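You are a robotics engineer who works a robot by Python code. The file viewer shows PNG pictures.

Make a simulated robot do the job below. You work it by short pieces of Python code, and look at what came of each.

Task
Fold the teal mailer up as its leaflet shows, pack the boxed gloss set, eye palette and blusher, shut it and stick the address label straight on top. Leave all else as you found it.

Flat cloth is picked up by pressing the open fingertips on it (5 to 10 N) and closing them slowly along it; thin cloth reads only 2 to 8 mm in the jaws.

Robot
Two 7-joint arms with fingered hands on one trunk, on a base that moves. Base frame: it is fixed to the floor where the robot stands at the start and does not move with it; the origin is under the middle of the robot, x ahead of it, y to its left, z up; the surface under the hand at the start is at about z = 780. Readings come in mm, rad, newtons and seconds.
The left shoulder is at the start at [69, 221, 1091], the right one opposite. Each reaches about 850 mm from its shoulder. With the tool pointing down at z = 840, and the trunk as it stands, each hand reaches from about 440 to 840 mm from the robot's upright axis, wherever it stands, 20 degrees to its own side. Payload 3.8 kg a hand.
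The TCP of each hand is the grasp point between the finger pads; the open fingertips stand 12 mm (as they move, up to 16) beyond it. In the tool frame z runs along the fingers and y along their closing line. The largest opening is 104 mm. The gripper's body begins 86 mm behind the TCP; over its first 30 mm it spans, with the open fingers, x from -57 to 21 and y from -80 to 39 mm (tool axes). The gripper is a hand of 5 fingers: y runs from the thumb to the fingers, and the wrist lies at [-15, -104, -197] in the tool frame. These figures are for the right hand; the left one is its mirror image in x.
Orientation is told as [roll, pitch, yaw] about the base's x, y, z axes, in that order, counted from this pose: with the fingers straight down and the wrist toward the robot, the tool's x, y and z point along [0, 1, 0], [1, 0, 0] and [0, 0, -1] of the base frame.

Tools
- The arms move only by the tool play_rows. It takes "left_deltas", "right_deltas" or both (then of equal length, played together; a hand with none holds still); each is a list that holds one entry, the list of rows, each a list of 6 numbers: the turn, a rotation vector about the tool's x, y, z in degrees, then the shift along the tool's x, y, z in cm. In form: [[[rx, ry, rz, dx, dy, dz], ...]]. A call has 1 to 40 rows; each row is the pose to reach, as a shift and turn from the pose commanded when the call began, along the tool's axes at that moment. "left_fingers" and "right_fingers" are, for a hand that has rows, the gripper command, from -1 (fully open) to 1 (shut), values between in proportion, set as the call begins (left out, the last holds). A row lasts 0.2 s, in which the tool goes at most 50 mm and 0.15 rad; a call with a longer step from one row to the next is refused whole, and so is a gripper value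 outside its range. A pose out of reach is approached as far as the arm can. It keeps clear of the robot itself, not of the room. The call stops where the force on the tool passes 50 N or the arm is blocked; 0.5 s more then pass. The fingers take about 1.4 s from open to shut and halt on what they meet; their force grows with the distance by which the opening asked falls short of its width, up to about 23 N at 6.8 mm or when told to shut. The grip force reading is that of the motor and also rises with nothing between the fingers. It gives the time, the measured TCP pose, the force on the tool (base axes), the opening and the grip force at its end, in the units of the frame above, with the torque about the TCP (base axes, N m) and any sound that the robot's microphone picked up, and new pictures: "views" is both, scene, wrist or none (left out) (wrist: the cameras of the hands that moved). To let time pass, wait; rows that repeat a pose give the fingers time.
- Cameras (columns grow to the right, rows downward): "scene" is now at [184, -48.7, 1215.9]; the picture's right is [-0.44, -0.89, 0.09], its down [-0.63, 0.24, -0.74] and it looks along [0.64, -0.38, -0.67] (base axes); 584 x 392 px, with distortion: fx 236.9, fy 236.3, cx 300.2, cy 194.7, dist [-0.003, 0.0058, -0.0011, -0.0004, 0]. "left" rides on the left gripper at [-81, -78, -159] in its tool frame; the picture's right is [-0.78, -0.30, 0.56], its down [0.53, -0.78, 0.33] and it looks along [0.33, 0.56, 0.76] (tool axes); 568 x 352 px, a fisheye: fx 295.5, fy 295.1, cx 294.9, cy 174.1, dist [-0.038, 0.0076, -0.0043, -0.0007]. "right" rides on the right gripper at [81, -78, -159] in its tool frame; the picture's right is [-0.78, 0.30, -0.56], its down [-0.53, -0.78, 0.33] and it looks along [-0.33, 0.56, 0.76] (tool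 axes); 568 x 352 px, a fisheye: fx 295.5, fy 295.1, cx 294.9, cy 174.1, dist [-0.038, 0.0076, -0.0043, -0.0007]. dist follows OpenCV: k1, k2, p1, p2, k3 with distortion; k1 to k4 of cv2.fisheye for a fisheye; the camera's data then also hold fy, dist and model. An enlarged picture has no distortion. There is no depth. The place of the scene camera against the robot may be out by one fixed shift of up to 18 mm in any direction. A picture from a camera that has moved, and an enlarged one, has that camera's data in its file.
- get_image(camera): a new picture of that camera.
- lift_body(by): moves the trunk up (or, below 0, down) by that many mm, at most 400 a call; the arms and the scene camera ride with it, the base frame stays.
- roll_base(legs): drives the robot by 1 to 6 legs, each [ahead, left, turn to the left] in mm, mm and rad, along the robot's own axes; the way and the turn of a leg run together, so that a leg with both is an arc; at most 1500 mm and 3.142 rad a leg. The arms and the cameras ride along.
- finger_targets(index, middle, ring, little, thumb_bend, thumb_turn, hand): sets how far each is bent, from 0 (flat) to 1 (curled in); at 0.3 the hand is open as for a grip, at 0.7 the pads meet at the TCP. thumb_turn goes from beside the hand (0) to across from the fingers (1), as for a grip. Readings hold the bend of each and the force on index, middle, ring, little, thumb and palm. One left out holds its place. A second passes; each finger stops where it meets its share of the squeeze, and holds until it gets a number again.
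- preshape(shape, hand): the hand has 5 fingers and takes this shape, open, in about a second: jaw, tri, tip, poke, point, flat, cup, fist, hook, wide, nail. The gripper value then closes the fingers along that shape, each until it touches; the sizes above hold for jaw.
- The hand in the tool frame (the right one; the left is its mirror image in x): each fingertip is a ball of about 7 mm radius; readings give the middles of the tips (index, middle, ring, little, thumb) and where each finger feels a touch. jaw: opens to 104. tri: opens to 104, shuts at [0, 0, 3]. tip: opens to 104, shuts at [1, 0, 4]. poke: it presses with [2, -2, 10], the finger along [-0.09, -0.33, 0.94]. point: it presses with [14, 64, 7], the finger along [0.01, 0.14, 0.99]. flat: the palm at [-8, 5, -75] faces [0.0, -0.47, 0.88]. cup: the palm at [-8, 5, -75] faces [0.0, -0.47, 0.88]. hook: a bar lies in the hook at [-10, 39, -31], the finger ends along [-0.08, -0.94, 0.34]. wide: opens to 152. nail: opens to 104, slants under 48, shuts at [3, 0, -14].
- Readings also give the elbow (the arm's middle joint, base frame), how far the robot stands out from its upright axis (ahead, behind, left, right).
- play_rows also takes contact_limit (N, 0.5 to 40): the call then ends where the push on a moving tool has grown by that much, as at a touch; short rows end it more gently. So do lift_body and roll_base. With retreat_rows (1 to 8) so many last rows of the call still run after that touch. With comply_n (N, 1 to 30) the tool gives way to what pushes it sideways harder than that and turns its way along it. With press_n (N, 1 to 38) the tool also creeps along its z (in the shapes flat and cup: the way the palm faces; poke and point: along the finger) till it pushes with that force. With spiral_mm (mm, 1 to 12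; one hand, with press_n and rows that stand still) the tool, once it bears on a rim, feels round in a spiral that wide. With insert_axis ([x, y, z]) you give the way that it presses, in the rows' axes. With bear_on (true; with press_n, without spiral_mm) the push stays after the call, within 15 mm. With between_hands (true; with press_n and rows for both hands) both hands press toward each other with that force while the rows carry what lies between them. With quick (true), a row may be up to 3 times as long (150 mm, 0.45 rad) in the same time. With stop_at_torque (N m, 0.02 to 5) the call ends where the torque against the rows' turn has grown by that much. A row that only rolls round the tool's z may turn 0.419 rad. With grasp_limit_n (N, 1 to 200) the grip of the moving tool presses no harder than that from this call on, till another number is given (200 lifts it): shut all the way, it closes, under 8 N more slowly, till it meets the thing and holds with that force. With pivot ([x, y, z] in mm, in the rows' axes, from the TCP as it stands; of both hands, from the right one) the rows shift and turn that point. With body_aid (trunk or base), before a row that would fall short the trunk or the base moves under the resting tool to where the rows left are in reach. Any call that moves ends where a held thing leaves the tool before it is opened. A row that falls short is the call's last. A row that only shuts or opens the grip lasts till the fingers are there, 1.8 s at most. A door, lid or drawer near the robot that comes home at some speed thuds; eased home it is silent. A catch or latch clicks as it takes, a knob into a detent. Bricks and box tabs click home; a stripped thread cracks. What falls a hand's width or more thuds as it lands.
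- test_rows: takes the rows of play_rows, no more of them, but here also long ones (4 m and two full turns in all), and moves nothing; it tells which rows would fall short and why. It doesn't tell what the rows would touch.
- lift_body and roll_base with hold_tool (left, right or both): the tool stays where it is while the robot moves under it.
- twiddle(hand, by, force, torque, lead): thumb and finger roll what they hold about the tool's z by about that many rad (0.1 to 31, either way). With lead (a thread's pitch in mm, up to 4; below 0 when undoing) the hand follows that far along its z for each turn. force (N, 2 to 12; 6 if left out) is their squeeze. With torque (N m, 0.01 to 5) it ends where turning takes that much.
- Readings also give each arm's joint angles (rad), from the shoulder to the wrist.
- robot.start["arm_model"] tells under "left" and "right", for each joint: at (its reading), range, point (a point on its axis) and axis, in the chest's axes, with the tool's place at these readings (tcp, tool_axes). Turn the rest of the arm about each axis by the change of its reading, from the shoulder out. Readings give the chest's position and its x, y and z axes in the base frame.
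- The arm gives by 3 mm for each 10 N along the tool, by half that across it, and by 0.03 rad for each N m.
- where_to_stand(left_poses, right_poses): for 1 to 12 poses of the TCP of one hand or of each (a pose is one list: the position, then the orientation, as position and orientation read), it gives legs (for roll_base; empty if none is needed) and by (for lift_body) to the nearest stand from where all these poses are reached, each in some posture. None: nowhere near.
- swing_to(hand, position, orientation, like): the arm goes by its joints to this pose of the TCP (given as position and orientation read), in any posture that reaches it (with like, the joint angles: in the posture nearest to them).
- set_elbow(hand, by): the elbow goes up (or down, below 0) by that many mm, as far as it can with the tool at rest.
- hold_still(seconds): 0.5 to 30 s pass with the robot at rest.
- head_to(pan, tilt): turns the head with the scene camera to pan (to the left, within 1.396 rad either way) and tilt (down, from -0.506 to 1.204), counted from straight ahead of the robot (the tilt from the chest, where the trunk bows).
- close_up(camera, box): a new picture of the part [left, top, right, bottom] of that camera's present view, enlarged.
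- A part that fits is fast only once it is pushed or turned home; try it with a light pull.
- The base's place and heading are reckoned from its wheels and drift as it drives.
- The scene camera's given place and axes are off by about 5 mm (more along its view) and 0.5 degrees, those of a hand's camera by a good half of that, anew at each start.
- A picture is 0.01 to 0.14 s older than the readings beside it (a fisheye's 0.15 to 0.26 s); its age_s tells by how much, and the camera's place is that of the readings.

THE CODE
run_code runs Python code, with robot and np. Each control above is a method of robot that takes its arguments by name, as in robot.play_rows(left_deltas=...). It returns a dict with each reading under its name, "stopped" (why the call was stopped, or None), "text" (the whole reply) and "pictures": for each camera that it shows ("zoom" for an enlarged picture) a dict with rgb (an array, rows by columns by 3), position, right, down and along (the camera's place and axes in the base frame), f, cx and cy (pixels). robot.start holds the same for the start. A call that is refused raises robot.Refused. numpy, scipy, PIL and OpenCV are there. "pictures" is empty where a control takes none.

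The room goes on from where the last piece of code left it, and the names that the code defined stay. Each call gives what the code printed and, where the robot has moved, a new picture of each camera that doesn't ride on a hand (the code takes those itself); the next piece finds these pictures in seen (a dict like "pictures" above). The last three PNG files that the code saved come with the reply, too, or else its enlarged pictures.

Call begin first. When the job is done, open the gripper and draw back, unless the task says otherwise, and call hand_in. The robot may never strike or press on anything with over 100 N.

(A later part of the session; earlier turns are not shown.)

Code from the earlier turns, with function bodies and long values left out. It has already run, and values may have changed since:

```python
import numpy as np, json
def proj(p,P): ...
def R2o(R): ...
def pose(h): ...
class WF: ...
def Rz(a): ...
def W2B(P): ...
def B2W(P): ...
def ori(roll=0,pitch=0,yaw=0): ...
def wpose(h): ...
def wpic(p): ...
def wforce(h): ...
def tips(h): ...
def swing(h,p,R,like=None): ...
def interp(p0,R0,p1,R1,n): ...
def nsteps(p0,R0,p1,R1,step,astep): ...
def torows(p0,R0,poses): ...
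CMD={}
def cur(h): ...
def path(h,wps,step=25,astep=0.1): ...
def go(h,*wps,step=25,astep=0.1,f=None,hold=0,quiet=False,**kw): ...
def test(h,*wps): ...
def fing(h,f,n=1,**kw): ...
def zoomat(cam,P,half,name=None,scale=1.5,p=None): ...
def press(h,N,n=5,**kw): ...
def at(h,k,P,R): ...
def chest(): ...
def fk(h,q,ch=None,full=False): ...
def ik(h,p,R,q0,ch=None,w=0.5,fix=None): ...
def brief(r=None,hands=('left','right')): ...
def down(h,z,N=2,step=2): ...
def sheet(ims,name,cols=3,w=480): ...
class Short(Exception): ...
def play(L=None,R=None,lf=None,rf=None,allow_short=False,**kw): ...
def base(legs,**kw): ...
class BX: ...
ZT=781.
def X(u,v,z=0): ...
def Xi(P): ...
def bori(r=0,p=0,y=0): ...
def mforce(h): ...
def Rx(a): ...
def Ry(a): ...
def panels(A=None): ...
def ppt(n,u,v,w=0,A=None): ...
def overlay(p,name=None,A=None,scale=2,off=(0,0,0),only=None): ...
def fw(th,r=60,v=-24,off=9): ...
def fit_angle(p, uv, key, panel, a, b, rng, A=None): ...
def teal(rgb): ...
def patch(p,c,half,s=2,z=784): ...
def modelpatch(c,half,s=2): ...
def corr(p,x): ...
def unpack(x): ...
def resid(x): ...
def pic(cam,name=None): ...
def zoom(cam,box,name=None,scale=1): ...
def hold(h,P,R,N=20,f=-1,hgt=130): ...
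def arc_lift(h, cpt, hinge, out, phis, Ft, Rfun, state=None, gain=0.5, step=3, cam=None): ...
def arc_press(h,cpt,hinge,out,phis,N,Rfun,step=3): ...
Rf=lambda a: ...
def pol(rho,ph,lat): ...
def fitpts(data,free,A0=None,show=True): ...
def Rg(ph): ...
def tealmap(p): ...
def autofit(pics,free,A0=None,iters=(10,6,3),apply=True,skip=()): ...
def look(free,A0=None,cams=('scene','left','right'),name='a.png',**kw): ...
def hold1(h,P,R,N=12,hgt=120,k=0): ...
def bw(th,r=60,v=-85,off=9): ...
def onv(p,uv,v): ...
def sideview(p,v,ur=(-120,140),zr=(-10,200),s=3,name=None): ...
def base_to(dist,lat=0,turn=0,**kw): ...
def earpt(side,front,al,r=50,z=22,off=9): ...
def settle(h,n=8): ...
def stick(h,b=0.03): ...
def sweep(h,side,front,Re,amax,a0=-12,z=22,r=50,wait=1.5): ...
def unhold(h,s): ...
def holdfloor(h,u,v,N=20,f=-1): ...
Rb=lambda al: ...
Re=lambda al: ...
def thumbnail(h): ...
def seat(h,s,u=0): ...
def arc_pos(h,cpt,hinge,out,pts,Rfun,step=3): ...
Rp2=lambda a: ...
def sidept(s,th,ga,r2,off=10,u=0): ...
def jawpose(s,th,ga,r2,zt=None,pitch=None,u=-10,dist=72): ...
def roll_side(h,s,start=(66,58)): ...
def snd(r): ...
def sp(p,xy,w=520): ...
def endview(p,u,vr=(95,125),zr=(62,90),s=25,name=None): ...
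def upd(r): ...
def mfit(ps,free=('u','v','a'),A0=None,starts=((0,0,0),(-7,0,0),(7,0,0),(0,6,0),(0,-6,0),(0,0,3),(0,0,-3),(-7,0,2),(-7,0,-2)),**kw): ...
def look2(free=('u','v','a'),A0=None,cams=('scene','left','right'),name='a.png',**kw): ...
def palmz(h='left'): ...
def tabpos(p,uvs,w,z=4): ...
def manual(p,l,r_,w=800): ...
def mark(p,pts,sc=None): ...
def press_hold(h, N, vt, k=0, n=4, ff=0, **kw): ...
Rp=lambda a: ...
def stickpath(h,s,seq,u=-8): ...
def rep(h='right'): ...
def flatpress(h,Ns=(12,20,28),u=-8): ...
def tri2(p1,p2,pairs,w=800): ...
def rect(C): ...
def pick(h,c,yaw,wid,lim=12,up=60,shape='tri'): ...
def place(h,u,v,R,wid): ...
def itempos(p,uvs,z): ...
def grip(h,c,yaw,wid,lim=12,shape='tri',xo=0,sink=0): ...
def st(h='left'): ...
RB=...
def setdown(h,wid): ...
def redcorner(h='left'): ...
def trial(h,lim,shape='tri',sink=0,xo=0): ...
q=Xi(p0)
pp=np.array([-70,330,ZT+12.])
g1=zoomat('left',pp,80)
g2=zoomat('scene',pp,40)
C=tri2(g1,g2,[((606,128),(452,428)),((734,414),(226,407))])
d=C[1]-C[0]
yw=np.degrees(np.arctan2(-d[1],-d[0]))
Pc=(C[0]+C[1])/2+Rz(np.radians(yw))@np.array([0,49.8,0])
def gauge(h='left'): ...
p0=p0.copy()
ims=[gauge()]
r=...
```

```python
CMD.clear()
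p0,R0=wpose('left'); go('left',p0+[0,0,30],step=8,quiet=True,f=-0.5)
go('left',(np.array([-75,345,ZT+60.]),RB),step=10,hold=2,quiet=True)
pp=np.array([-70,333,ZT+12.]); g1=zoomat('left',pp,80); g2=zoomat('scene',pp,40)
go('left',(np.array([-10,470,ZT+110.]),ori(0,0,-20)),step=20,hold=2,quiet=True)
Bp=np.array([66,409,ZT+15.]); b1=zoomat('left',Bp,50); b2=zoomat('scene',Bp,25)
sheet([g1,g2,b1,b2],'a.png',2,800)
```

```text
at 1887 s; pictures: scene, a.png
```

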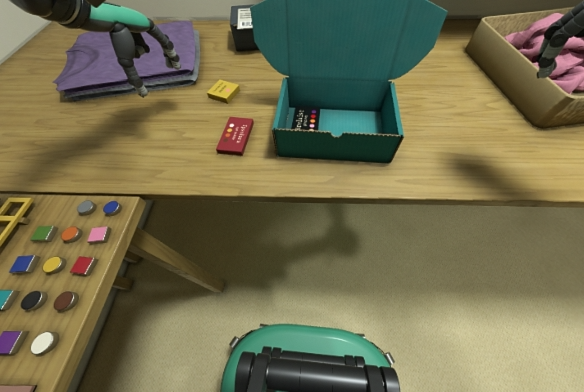

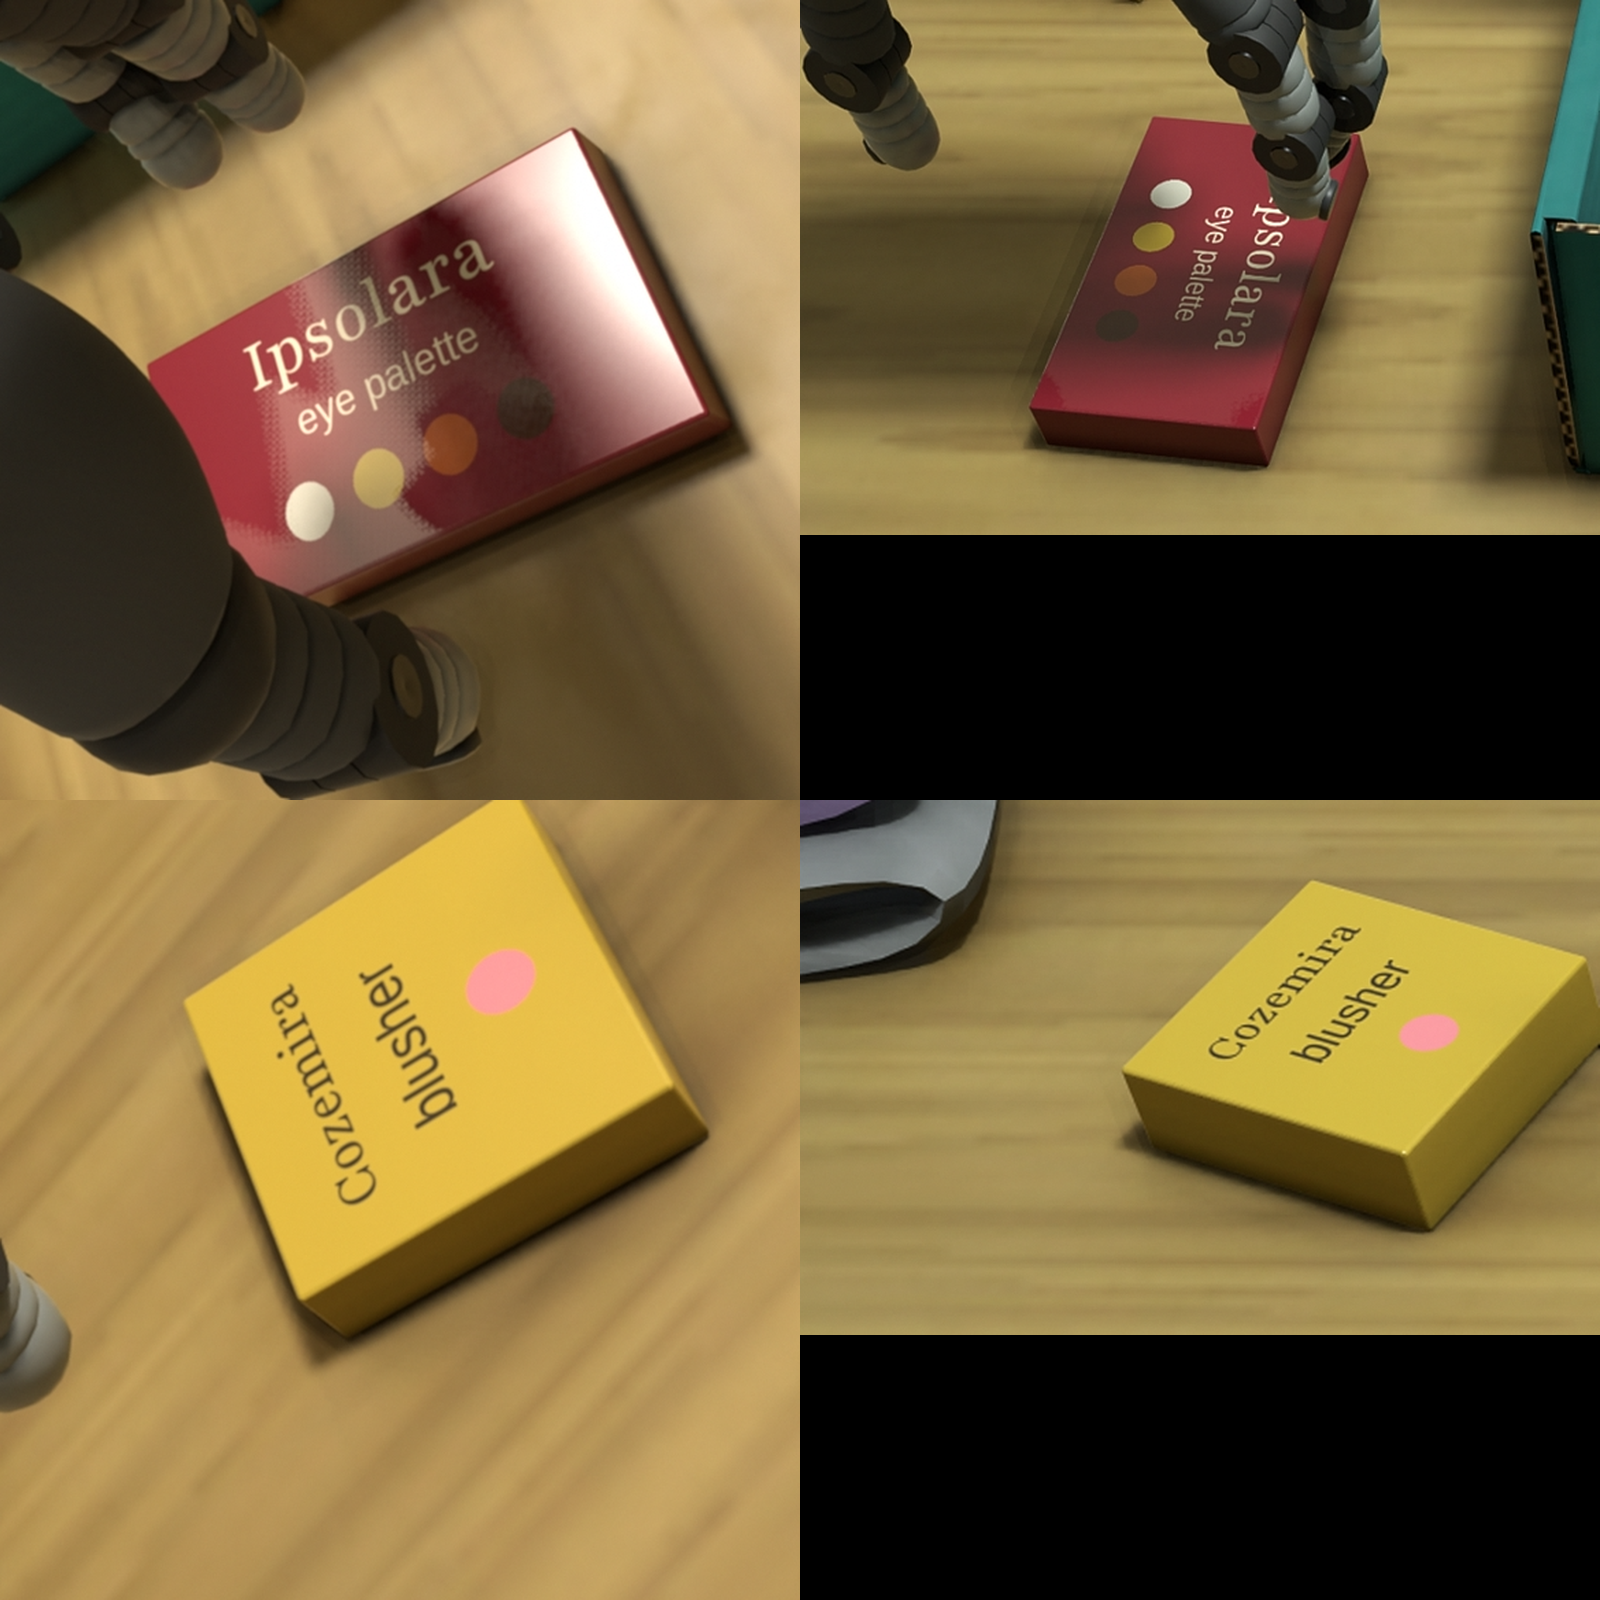

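```python
C=tri2(g1,g2,[((574,127),(456,428)),((706,411),(230,408)),((148,366),(556,134))])
d=C[1]-C[0]; yw=np.degrees(np.arctan2(-d[1],-d[0])); Pc=(C[0]+C[1])/2+Rz(np.radians(yw))@np.array([0,49.8,0]); print(yw,Pc)
Bc=tri2(b1,b2,[((184,203),(511,81)),((673,286),(606,354)),((300,498),(322,272)),((708,335),(631,429)),((349,538),(349,345))])
print(np.linalg.norm(Bc[0]-Bc[2]),np.linalg.norm(Bc[1]-Bc[2]),(Bc[0]+Bc[1])/2)
print(np.degrees(np.arctan2(*(Bc[0]-Bc[2])[1::-1])),np.degrees(np.arctan2(*(Bc[1]-Bc[2])[1::-1])))
```

```text
[-121.5  314.8   12.5] [1.4 1.4]
[-114.6  368.3   12.8] [0.9 0.9]
[-23.5 302.1  12.2] [1.1 1.1]
-97.33589959639527 [-68.63375183 335.17366223 793.6780538 ]
[121.3 402.8  13.6] [1.1 1.1]
[ 45.3 372.8  14.2] [1. 1.]
[ 68.5 425.5  13.9] [0.8 0.8]
[ 45.3 372.9  -0.7] [1.2 1.2]
[ 66.9 425.4   0.5] [1. 1.]
57.53215026362399 57.52322877809726 [ 83.32733354 387.7814529  794.92280974]
-23.24816898713661 -113.72470690569605
at 1887 s; pictures: none, as the robot has not moved
```

```python
go('left',(np.array([-60,345,ZT+70.]),ori(0,0,-90)),step=20,quiet=True)
ok=grip('left',Pc,yw,54.4,lim=6,sink=1.0)
p0,R0=cur('left'); p0=p0.copy(); p0[2]=wpose('left')[0][2]; z0=p0[2]; print(z0-ZT)
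ax=np.array([np.cos(np.radians(21.5)),np.sin(np.radians(21.5)),0]); N_=np.array([45.3,372.8,0]); RP2=ori(0,0,-68.5)
c1=N_+ax*13; c0=N_-ax*62
r=go('left',p0+[0,0,4],(np.array([c0[0],c0[1],z0+4]),RP2),step=4,astep=0.03,hold=1,quiet=True); st()
if not r['stopped']:
    r=go('left',np.array([c0[0],c0[1],z0+20]),np.array([c1[0],c1[1],z0+20]),step=4,hold=1,quiet=True); st()
if not r['stopped']:
    r=go('left',np.array([c1[0],c1[1],z0+9]),step=1,contact_limit=2,quiet=True); print(wpose('left')[0][2]-z0)
pp=wpose('left')[0]; sheet([zoomat('left',pp,80),zoomat('scene',pp,35)],'a.png',2,800)
```

```text
t=1899 stop=stopped in row 9 (left hand): the force on the tool changed by as much as was asked; the commanded pose now li
 left p=[-70.1 335.1 792.7] o=[ -0.   -0.1 -97. ] F=[-1.2  0.9  0.7] open=78.7 ff=[0.1, 1.0, 0.0, 0.1, 0.0, 0.1]
tips [7.6 7.8 8.5] [0.1, 1.1, 0.0, 0.0, 0.0, 0.1]
49.4 [4.6, 3.2, 0.0, 0.0, 6.3, 0.1] [-0.58 -0.18  1.15] [7.1 7.  8.7] [[-9.5, 26.6, 6.5], [8.3, 24.2, 3.6], None, None, [0.0, -31.3, 2.5]]
11.29999999999984
1908.0 48.4 [3.4, 2.8, 0.0, 0.0, 6.3, 0.1] [[-9.0, 23.9, 4.0], [8.7, 23.9, 3.9], None, None, [-0.5, -31.5, 2.5]]
1913.1 49.3 [3.8, 2.5, 0.1, 0.0, 6.2, 0.0] [[-8.4, 22.9, 4.1], [9.0, 24.0, 3.9], None, None, [-0.5, -30.8, 2.9]]
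t=1915 stop=stopped in row 7 (left hand): the force on the tool changed by as much as was asked; the commanded pose now li
 left p=[ 57.6 376.2 807.2] o=[  0.1  -0.2 -68.8] F=[-0.5  0.1 -0.4] open=49.1 ff=[3.9, 2.4, 0.1, 0.0, 6.5, 0.1]
14.900000000000091
at 1915 s; pictures: scene, a.png
```

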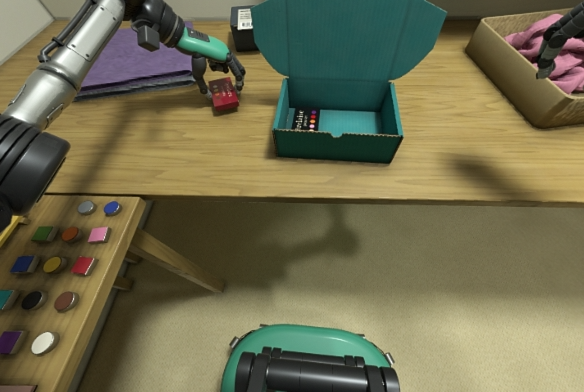

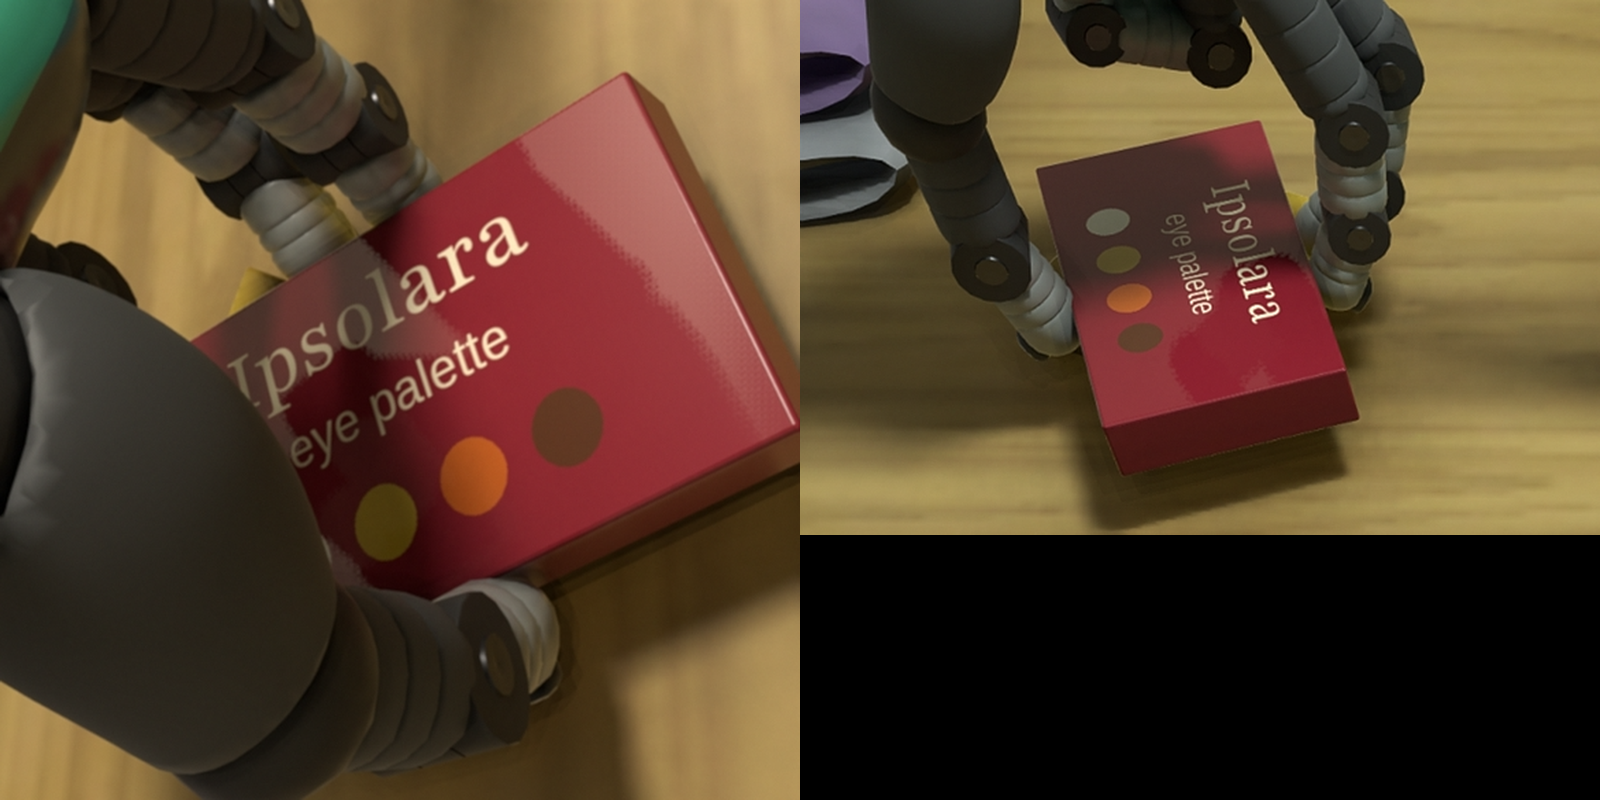

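```python
r=fing('left',1-(54.4+16)/52,5); settle('left',3); CMD.pop('left',None)
c2=N_+ax*6
go('left',(np.array([c2[0],c2[1],ZT+26.]),RP2),step=3,hold=1,quiet=True)
r=go('left',np.array([c2[0],c2[1],ZT+20.3]),step=1.5,hold=2,contact_limit=2,quiet=True); print(np.round(tips('left')[[0,1,4],2]-ZT,1))
r=fing('left',1,6,grasp_limit_n=8); settle('left',4); st(); print(np.round(tips('left')[[0,1,4],2]-ZT,1))
p0,R0=cur('left'); p0=p0.copy()
go('left',p0+[0,0,6],step=2,hold=1,quiet=True); st(); ims=[gauge()]
q=np.array([-60,340,p0[2]+4]); r=go('left',(q+[0,0,2],RB),step=6,astep=0.04,hold=1,quiet=True); st()
q[2]=ZT+20
for i in range(3):
    r=go('left',q+[0,0,22],q,q+[0,0,22],q,step=11,hold=1,quiet=True); st(); ims.append(gauge())
    if r['stopped']: break
sheet(ims,'a.png',2,700)
```

```text
[17.5 17.6 19.7]
1923.5 49.4 [3.3, 4.2, 0.0, 0.1, 7.4, 0.0] [[-8.5, 27.3, 4.2], [9.1, 27.5, 3.9], None, None, [-0.7, -27.9, 3.4]]
[19.  18.1 19.2]
1924.6 49.4 [3.4, 4.1, 0.0, 0.1, 7.5, 0.1] [[-8.0, 27.0, 3.9], [8.4, 27.0, 3.6], None, None, [-1.4, -27.9, 3.6]]
1928.9 49.4 [3.4, 4.1, 0.0, 0.1, 7.5, 0.0] [[-8.1, 27.1, 3.7], [8.8, 27.6, 4.8], None, None, [-1.2, -27.5, 2.8]]
1930.9 49.2 [3.5, 4.3, 0.0, 0.1, 7.7, 0.0] [[-8.5, 27.2, 3.8], [9.1, 27.4, 3.9], None, None, [0.1, -28.0, 3.2]]
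1932.8 49.6 [3.5, 4.0, 0.1, 0.1, 7.5, 0.0] [[-8.9, 27.4, 3.8], [8.1, 27.0, 4.3], None, None, [-0.7, -26.7, 3.0]]
1934.8 49.6 [3.4, 4.0, 0.0, 0.1, 7.4, 0.0] [[-9.2, 26.6, 3.4], [9.0, 27.3, 4.5], None, None, [-0.9, -27.7, 3.0]]
at 1935 s; pictures: scene, a.png
```

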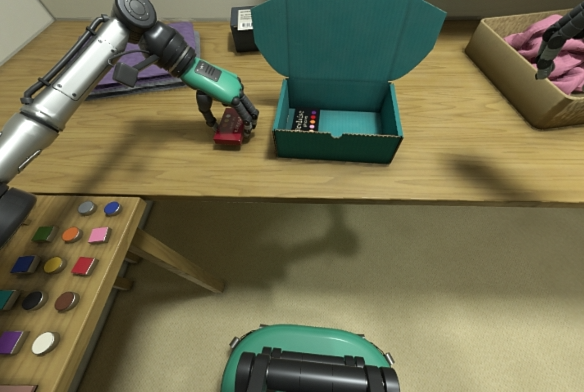

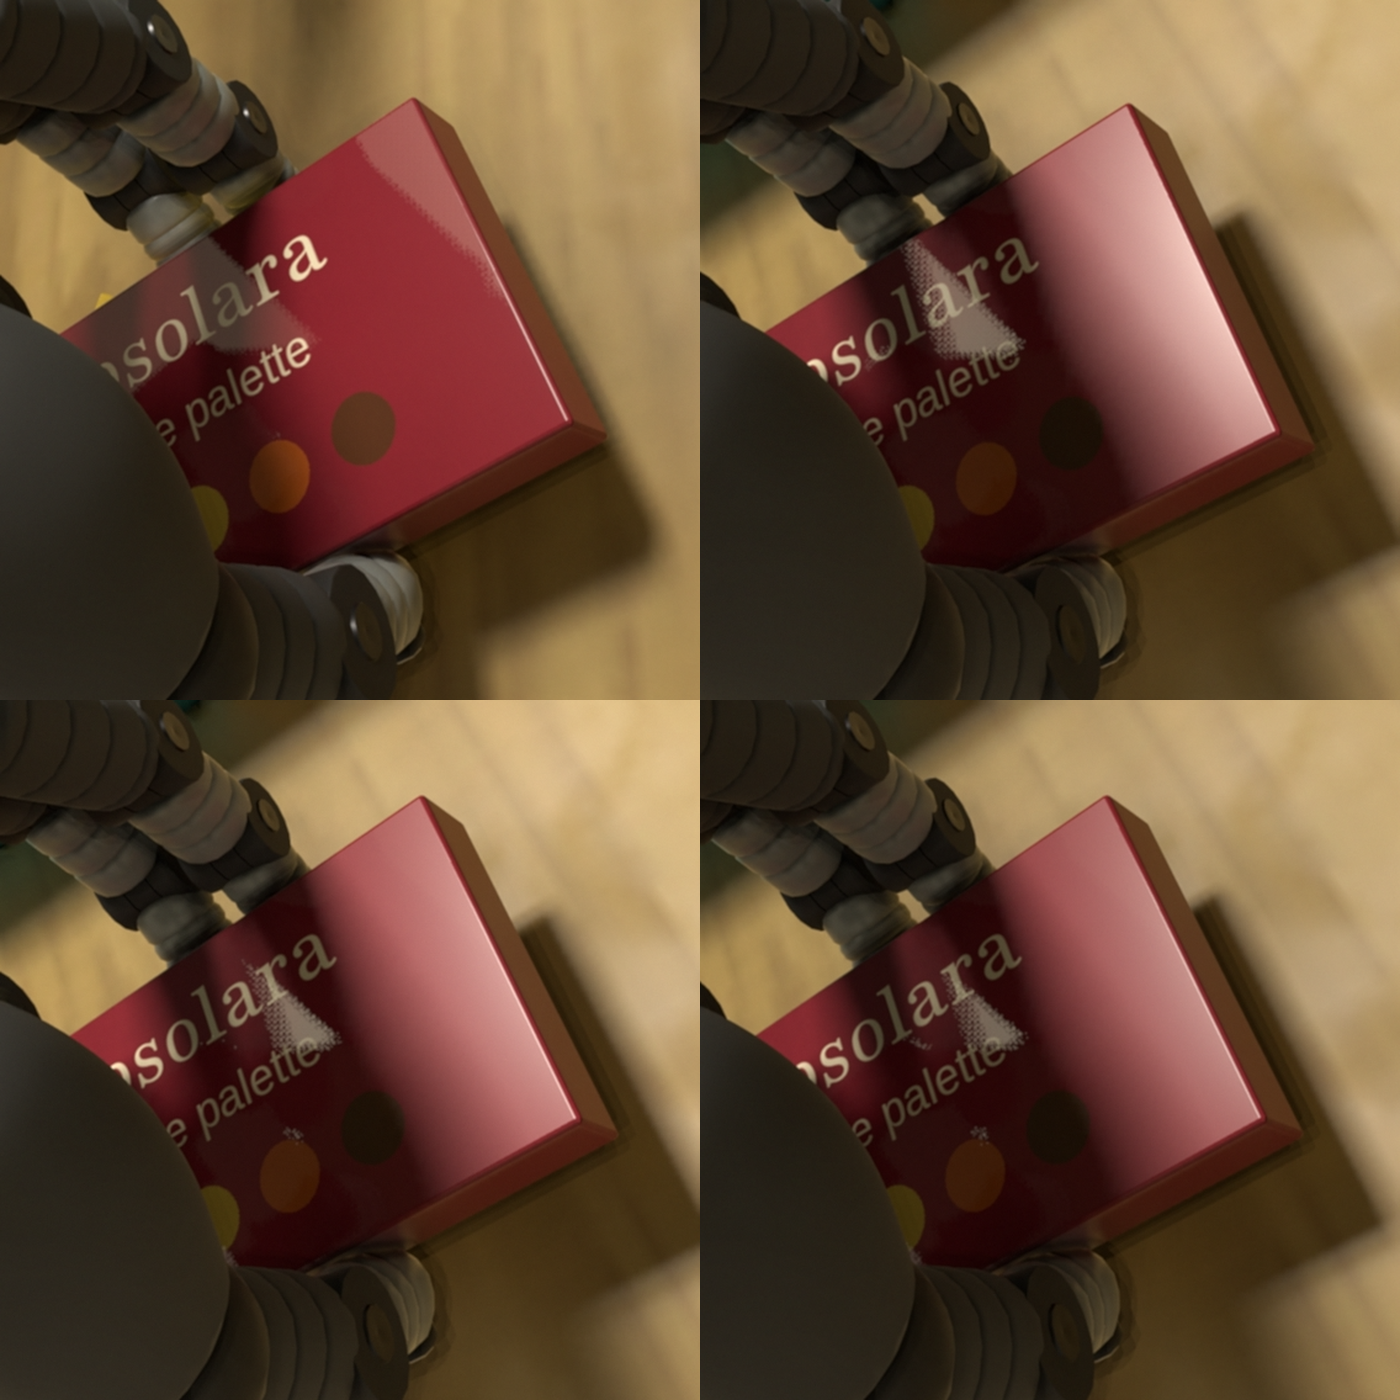

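```python
q=Xi(cur('left')[0])
for w in [X(q[0]+10,q[1],101),X(0,90,101),X(4,-36,99),X(4,-36,30)]:
    r=go('left',(w,RB),step=5.5,hold=0,quiet=True); st()
    if r['stopped']: break
sheet([zoomat('left',X(0,-40,30),120),zoomat('scene',X(0,-10,50),70)],'a.png',2,800)
```

```text
1938.0 49.6 [3.4, 4.0, 0.0, 0.0, 7.2, 0.0] [[-9.0, 26.8, 3.8], [9.1, 28.0, 3.7], None, None, [-1.2, -27.9, 3.0]]
1943.3 49.7 [3.1, 4.5, 0.0, 0.1, 7.6, 0.0] [[-8.5, 26.8, 3.8], [8.0, 27.3, 4.8], None, None, [-0.9, -28.1, 2.5]]
1948.3 49.9 [3.8, 4.0, 0.0, 0.1, 7.8, 0.0] [[-8.3, 26.9, 4.9], [9.9, 26.7, 3.7], None, None, [-1.4, -29.0, 3.1]]
1951.1 49.4 [3.1, 4.3, 0.0, 0.0, 7.4, 0.0] [[-8.2, 27.3, 4.2], [8.8, 27.2, 4.8], None, None, [-0.4, -28.0, 3.0]]
at 1951 s; pictures: scene, a.png
```

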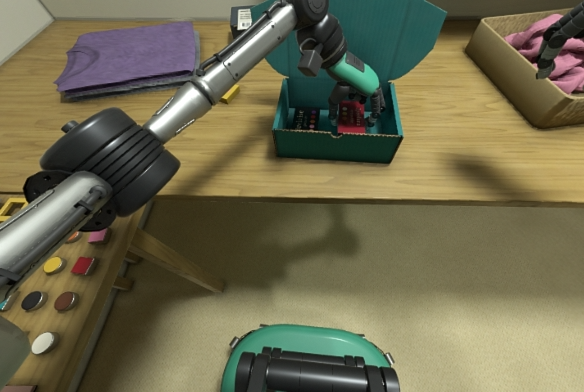

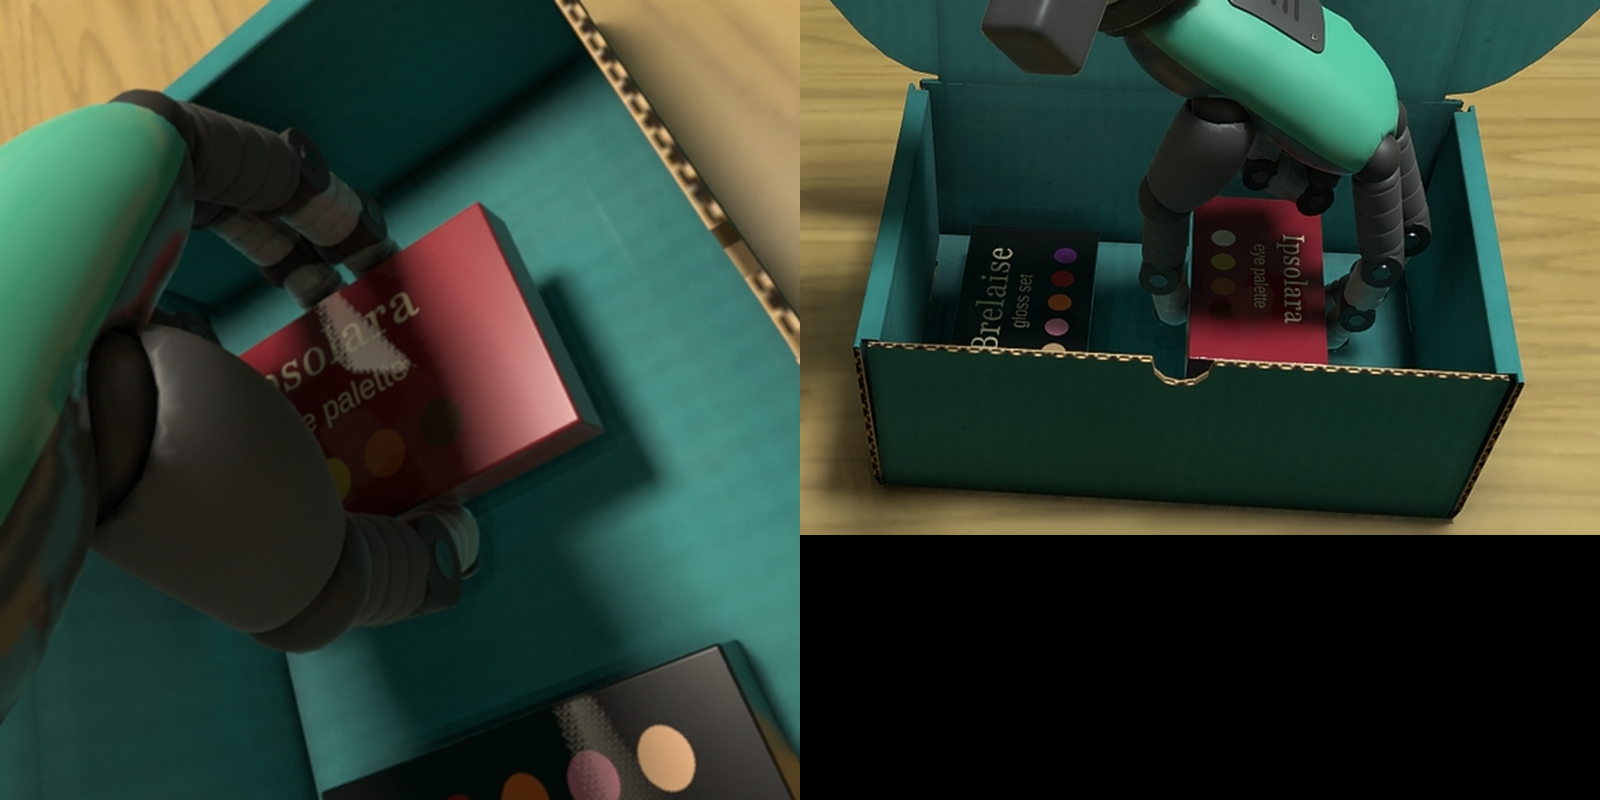

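```python
r=go('left',(X(4,-36,8),RB),step=1.5,contact_limit=2,quiet=True); print(np.round(Xi(tips('left')[[0,1,4]]),1).tolist())
r=fing('left',1-(54.4+9)/52,5); settle('left',3); st()
CMD.pop('left',None); p0,R0=wpose('left'); go('left',p0+[0,0,22],step=4,hold=1,quiet=True)
z1=zoomat('left',X(10,-40,16),120)
RT=bori(0,-25,-90)
fing('left',0.3,3); settle('left',3)
go('left',at('left',4,X(10,8,42),RT),step=6,astep=0.06,hold=1,quiet=True)
z2=zoomat('left',X(10,-30,16),120)
sheet([mark(q,[X(10+a_,-36+b_,15.5) for a_ in(-50,50) for b_ in(-27,27)]) for q in(z1,z2)],'a.png',2,800)
```

```text
t=1954 stop=stopped in row 13 (left hand): the force on the tool changed by as much as was asked; the commanded pose now l
 left p=[-54.9  85.3 795.1] o=[ -0.2   0.2 -94.9] F=[ 0.6  0.2 -1.2] open=49.4 ff=[3.5, 4.0, 0.0, 0.1, 7.4, 0.0]
[[-4.5, -67.0, 10.0], [13.5, -67.0, 10.9], [4.0, -1.1, 11.5]]
1957.7 63.6 [0.0, 0.4, 0.0, 0.0, 0.0, 0.0] [None, [13.9, 38.2, 11.6], None, None, None]
at 1964 s; pictures: scene, a.png
```

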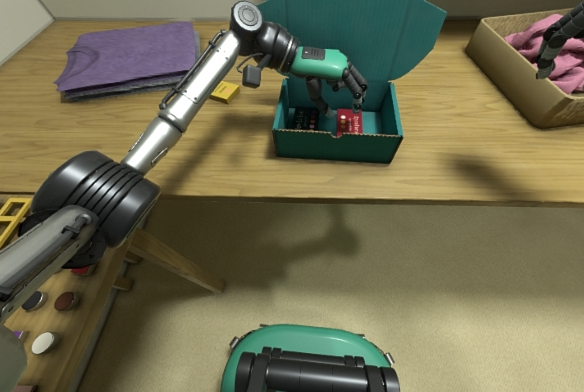

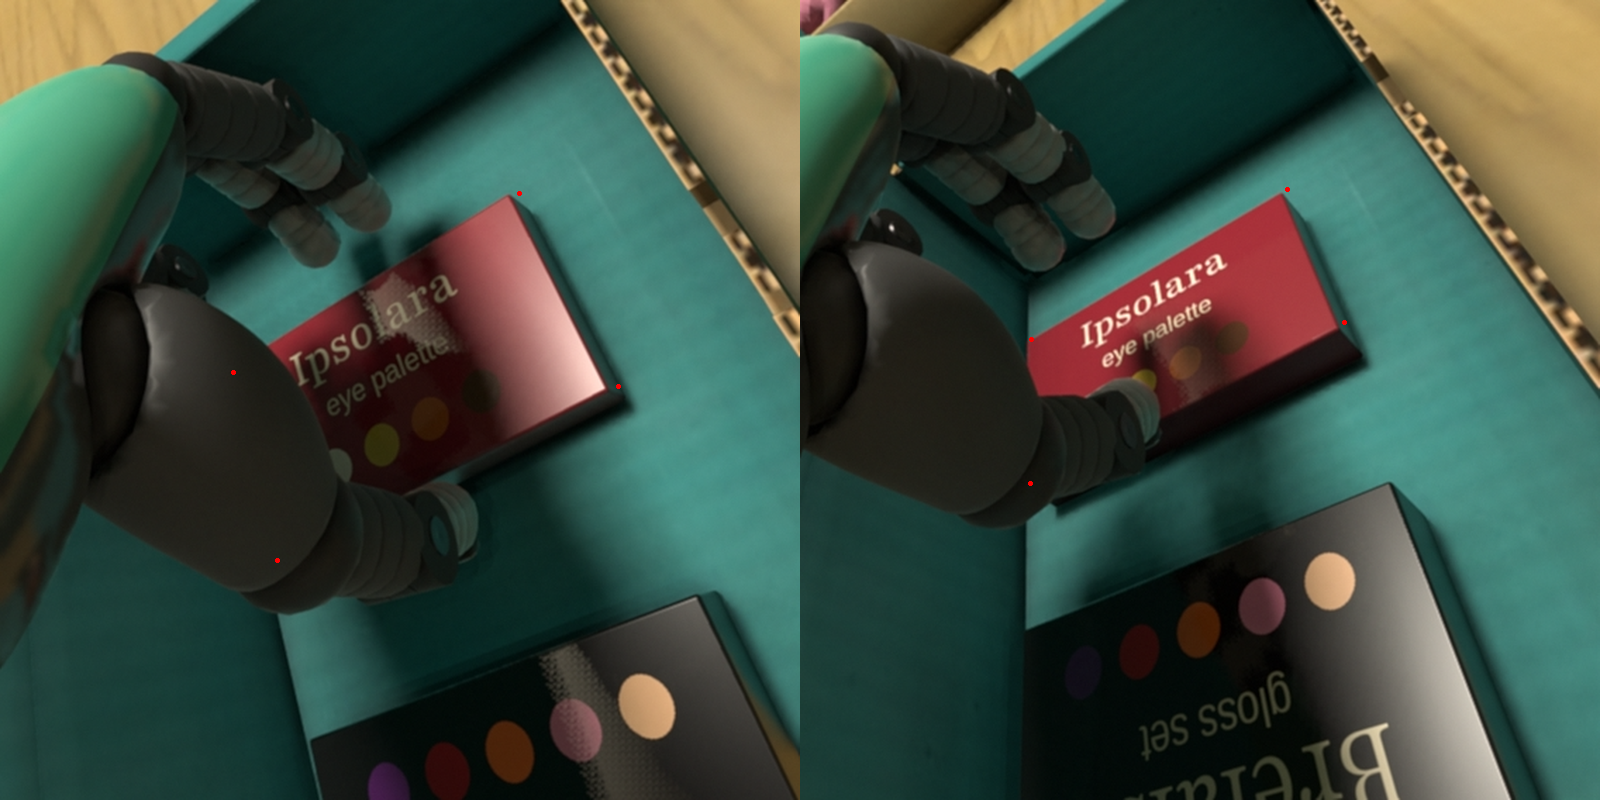

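```python
r=go('left',at('left',4,X(12.5,1,12),RT),step=3,hold=1,contact_limit=3,quiet=True)
r=go('left',at('left',4,X(12.5,-29.5,12),RT),step=3,hold=2,quiet=True); print(np.round(Xi(tips('left')[[0,4]]),1),mforce('left'))
go('left',at('left',4,X(12.5,-20,15),RT),at('left',4,X(12.5,-10,60),RT),step=8,hold=1,quiet=True)
z2=zoomat('left',X(10,-10,16),130)
go('left',at('left',4,X(10,0,125),RT),step=12,quiet=True)
go('left',(X(-50,200,150),bori(0,0,-60)),(np.array([-10,450,ZT+110.]),ori(0,0,-20)),step=20,hold=1,quiet=True)
Bp=np.array([83,388,ZT+15.]); b1=zoomat('left',Bp,55); b2=zoomat('scene',Bp,25)
sheet([b1,b2,mark(z2,[X(12+a_,-63+b_,15.5) for a_ in(-50,50) for b_ in(-27,27)]+[X(13+a_,62.5+b_,18.8) for a_ in(-48,48) for b_ in(-28.5,28.5)]),zoomat('scene',X(0,0,50),70)],'a.png',2,800)
```

```text
[[  3.5 -75.   31.6]
 [ 12.6 -29.   11.3]] [-0.26  0.01  0.06]
at 1977 s; pictures: scene, a.png
```

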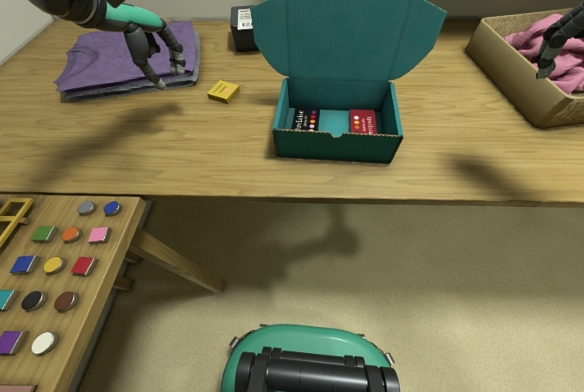

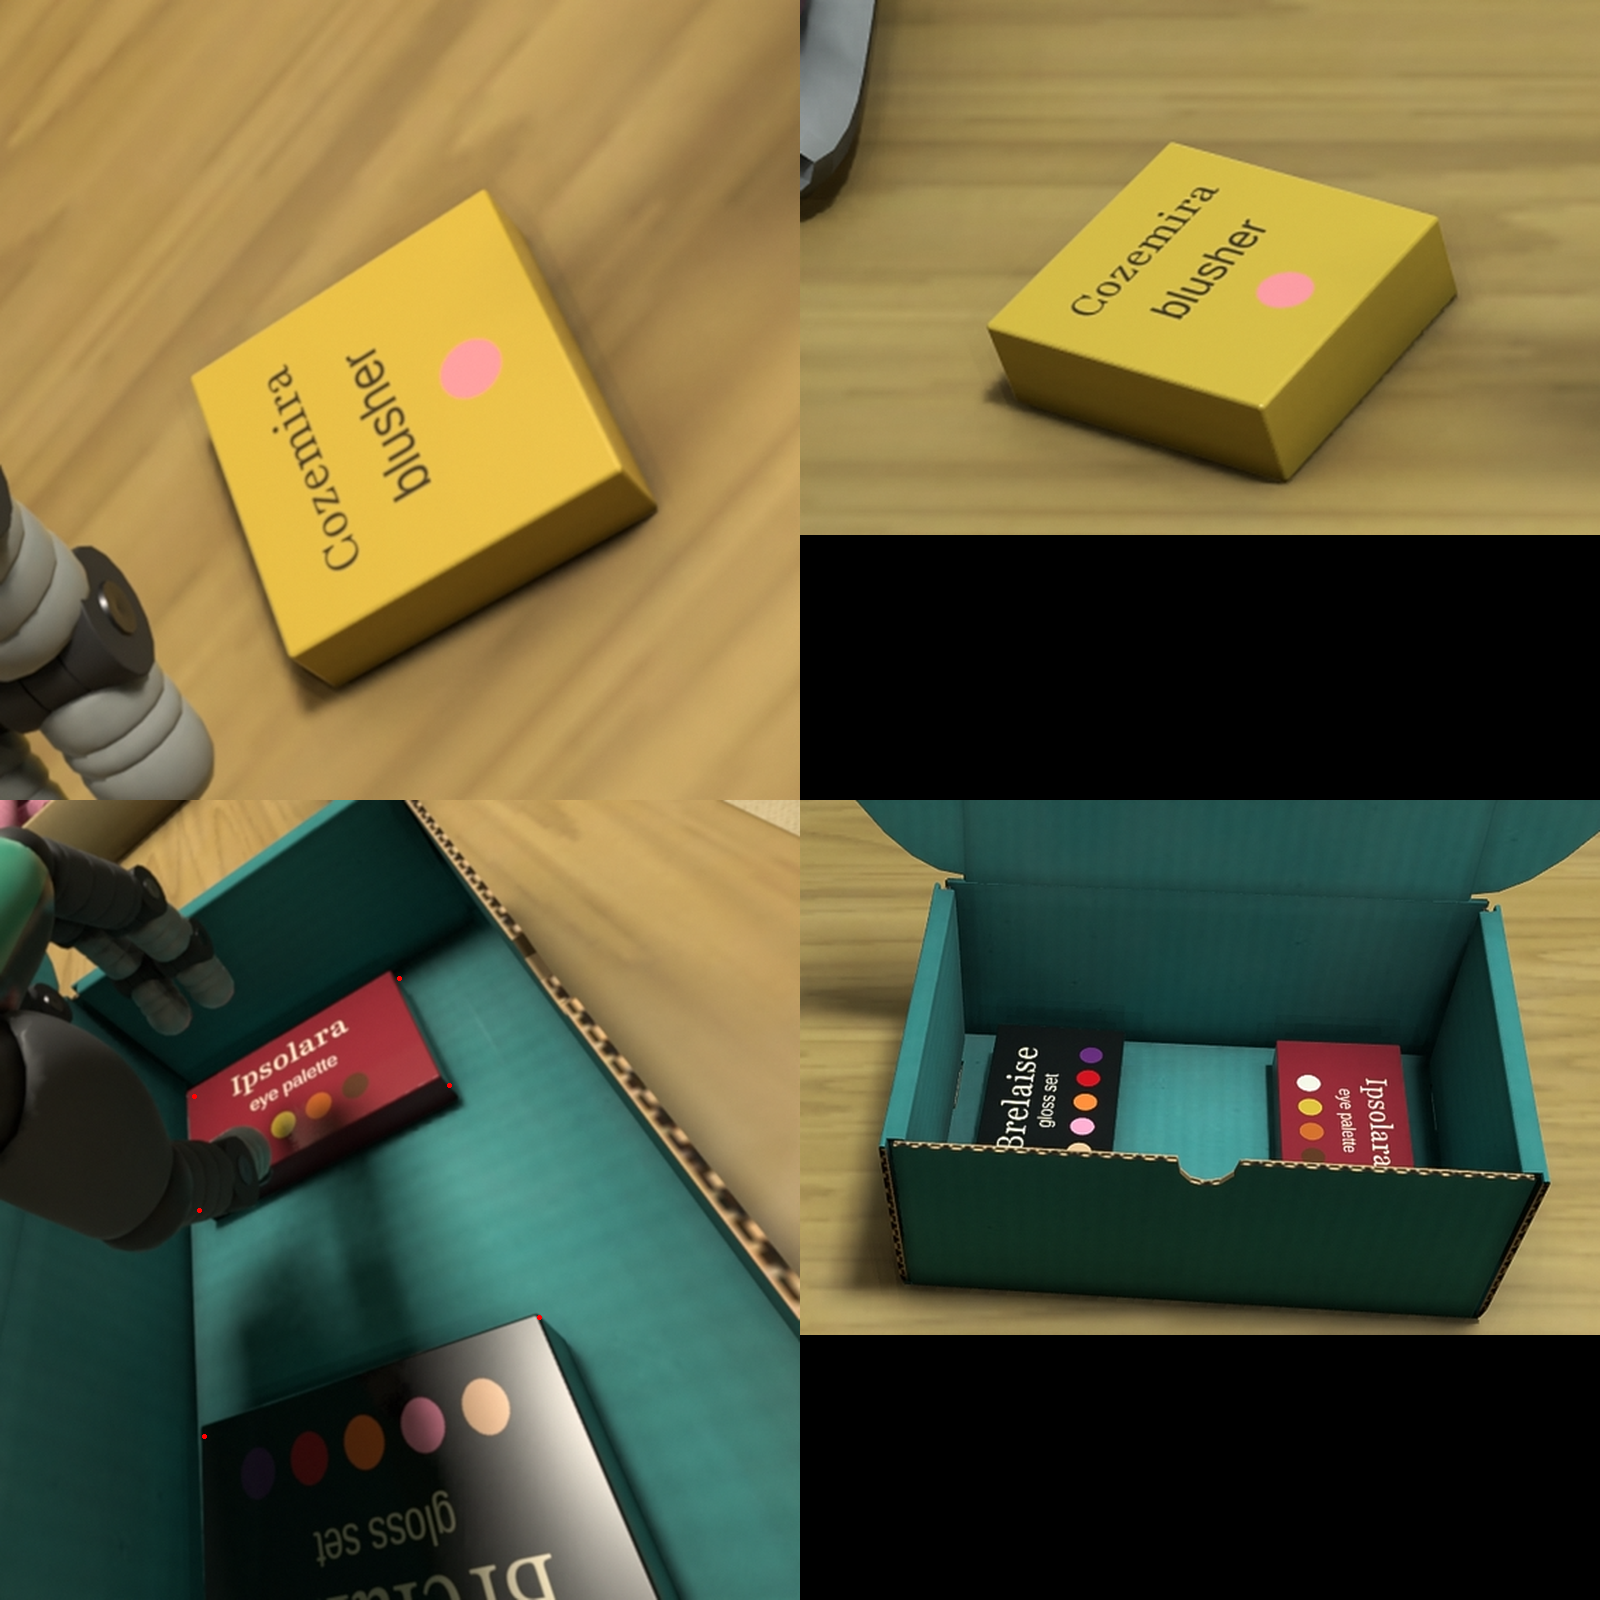

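```python
C=tri2(b1,b2,[((191,379),(371,142)),((486,190),(639,218)),((621,471),(462,408)),((290,656),(188,329))]); Bc=rect(C)
ok=grip('left',Bc,-23.4,57.5,lim=7,sink=1.5)
p0,R0=cur('left'); p0=p0.copy(); p0[2]=wpose('left')[0][2]; z0=p0[2]; print(z0-ZT)
r=go('left',p0+[0,0,8],step=2.5,hold=1,quiet=True); st(); ims=[gauge()]
RB0=bori(0,0,0); q=X(-20,190,0); q[2]=z0+8
r=go('left',(q,RB0),step=5,astep=0.03,hold=1,quiet=True); st(); ims.append(gauge())
sheet(ims,'a.png',2,700)
```

```text
[120.8 402.3  14.3] [1.1 1.1]
[ 97.8 349.6  14. ] [1. 1.]
[ 45.2 372.9  14.4] [1.1 1.1]
[ 68.7 425.3  13.9] [0.8 0.8]
centre [ 83.1 387.5  14.2] len 57.5 wid 57.2 yaw -23.8 -23.9
t=1986 stop=stopped in row 9 (left hand): the force on the tool changed by as much as was asked; the commanded pose now li
 left p=[ 82.6 387.4 792.7] o=[ -0.2   0.1 -23.4] F=[-0.9  0.6  0.7] open=81.8 ff=[0.0, 0.3, 0.1, 0.1, 0.0, 0.1]
tips [6.9 8.  8.2] [0.1, 1.9, 0.0, 0.0, 0.0, 0.0]
53.1 [4.1, 4.4, 0.0, 0.1, 6.9, 0.0] [ 0.63 -0.2   2.07] [6.8 7.7 7.8] [[-9.8, 28.2, 6.7], [10.2, 26.6, 6.1], None, None, [0.3, -32.0, 3.6]]
11.199999999999932
1992.1 52.9 [3.3, 3.6, 0.1, 0.0, 6.9, 0.1] [[-9.0, 25.8, 4.8], [8.8, 25.7, 3.8], None, None, [1.1, -31.4, 3.1]]
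1999.2 51.9 [3.2, 3.7, 0.0, 0.0, 6.9, 0.0] [[-9.1, 25.2, 3.7], [8.8, 26.4, 3.6], None, None, [-0.1, -32.1, 3.6]]
at 1999 s; pictures: scene, a.png
```

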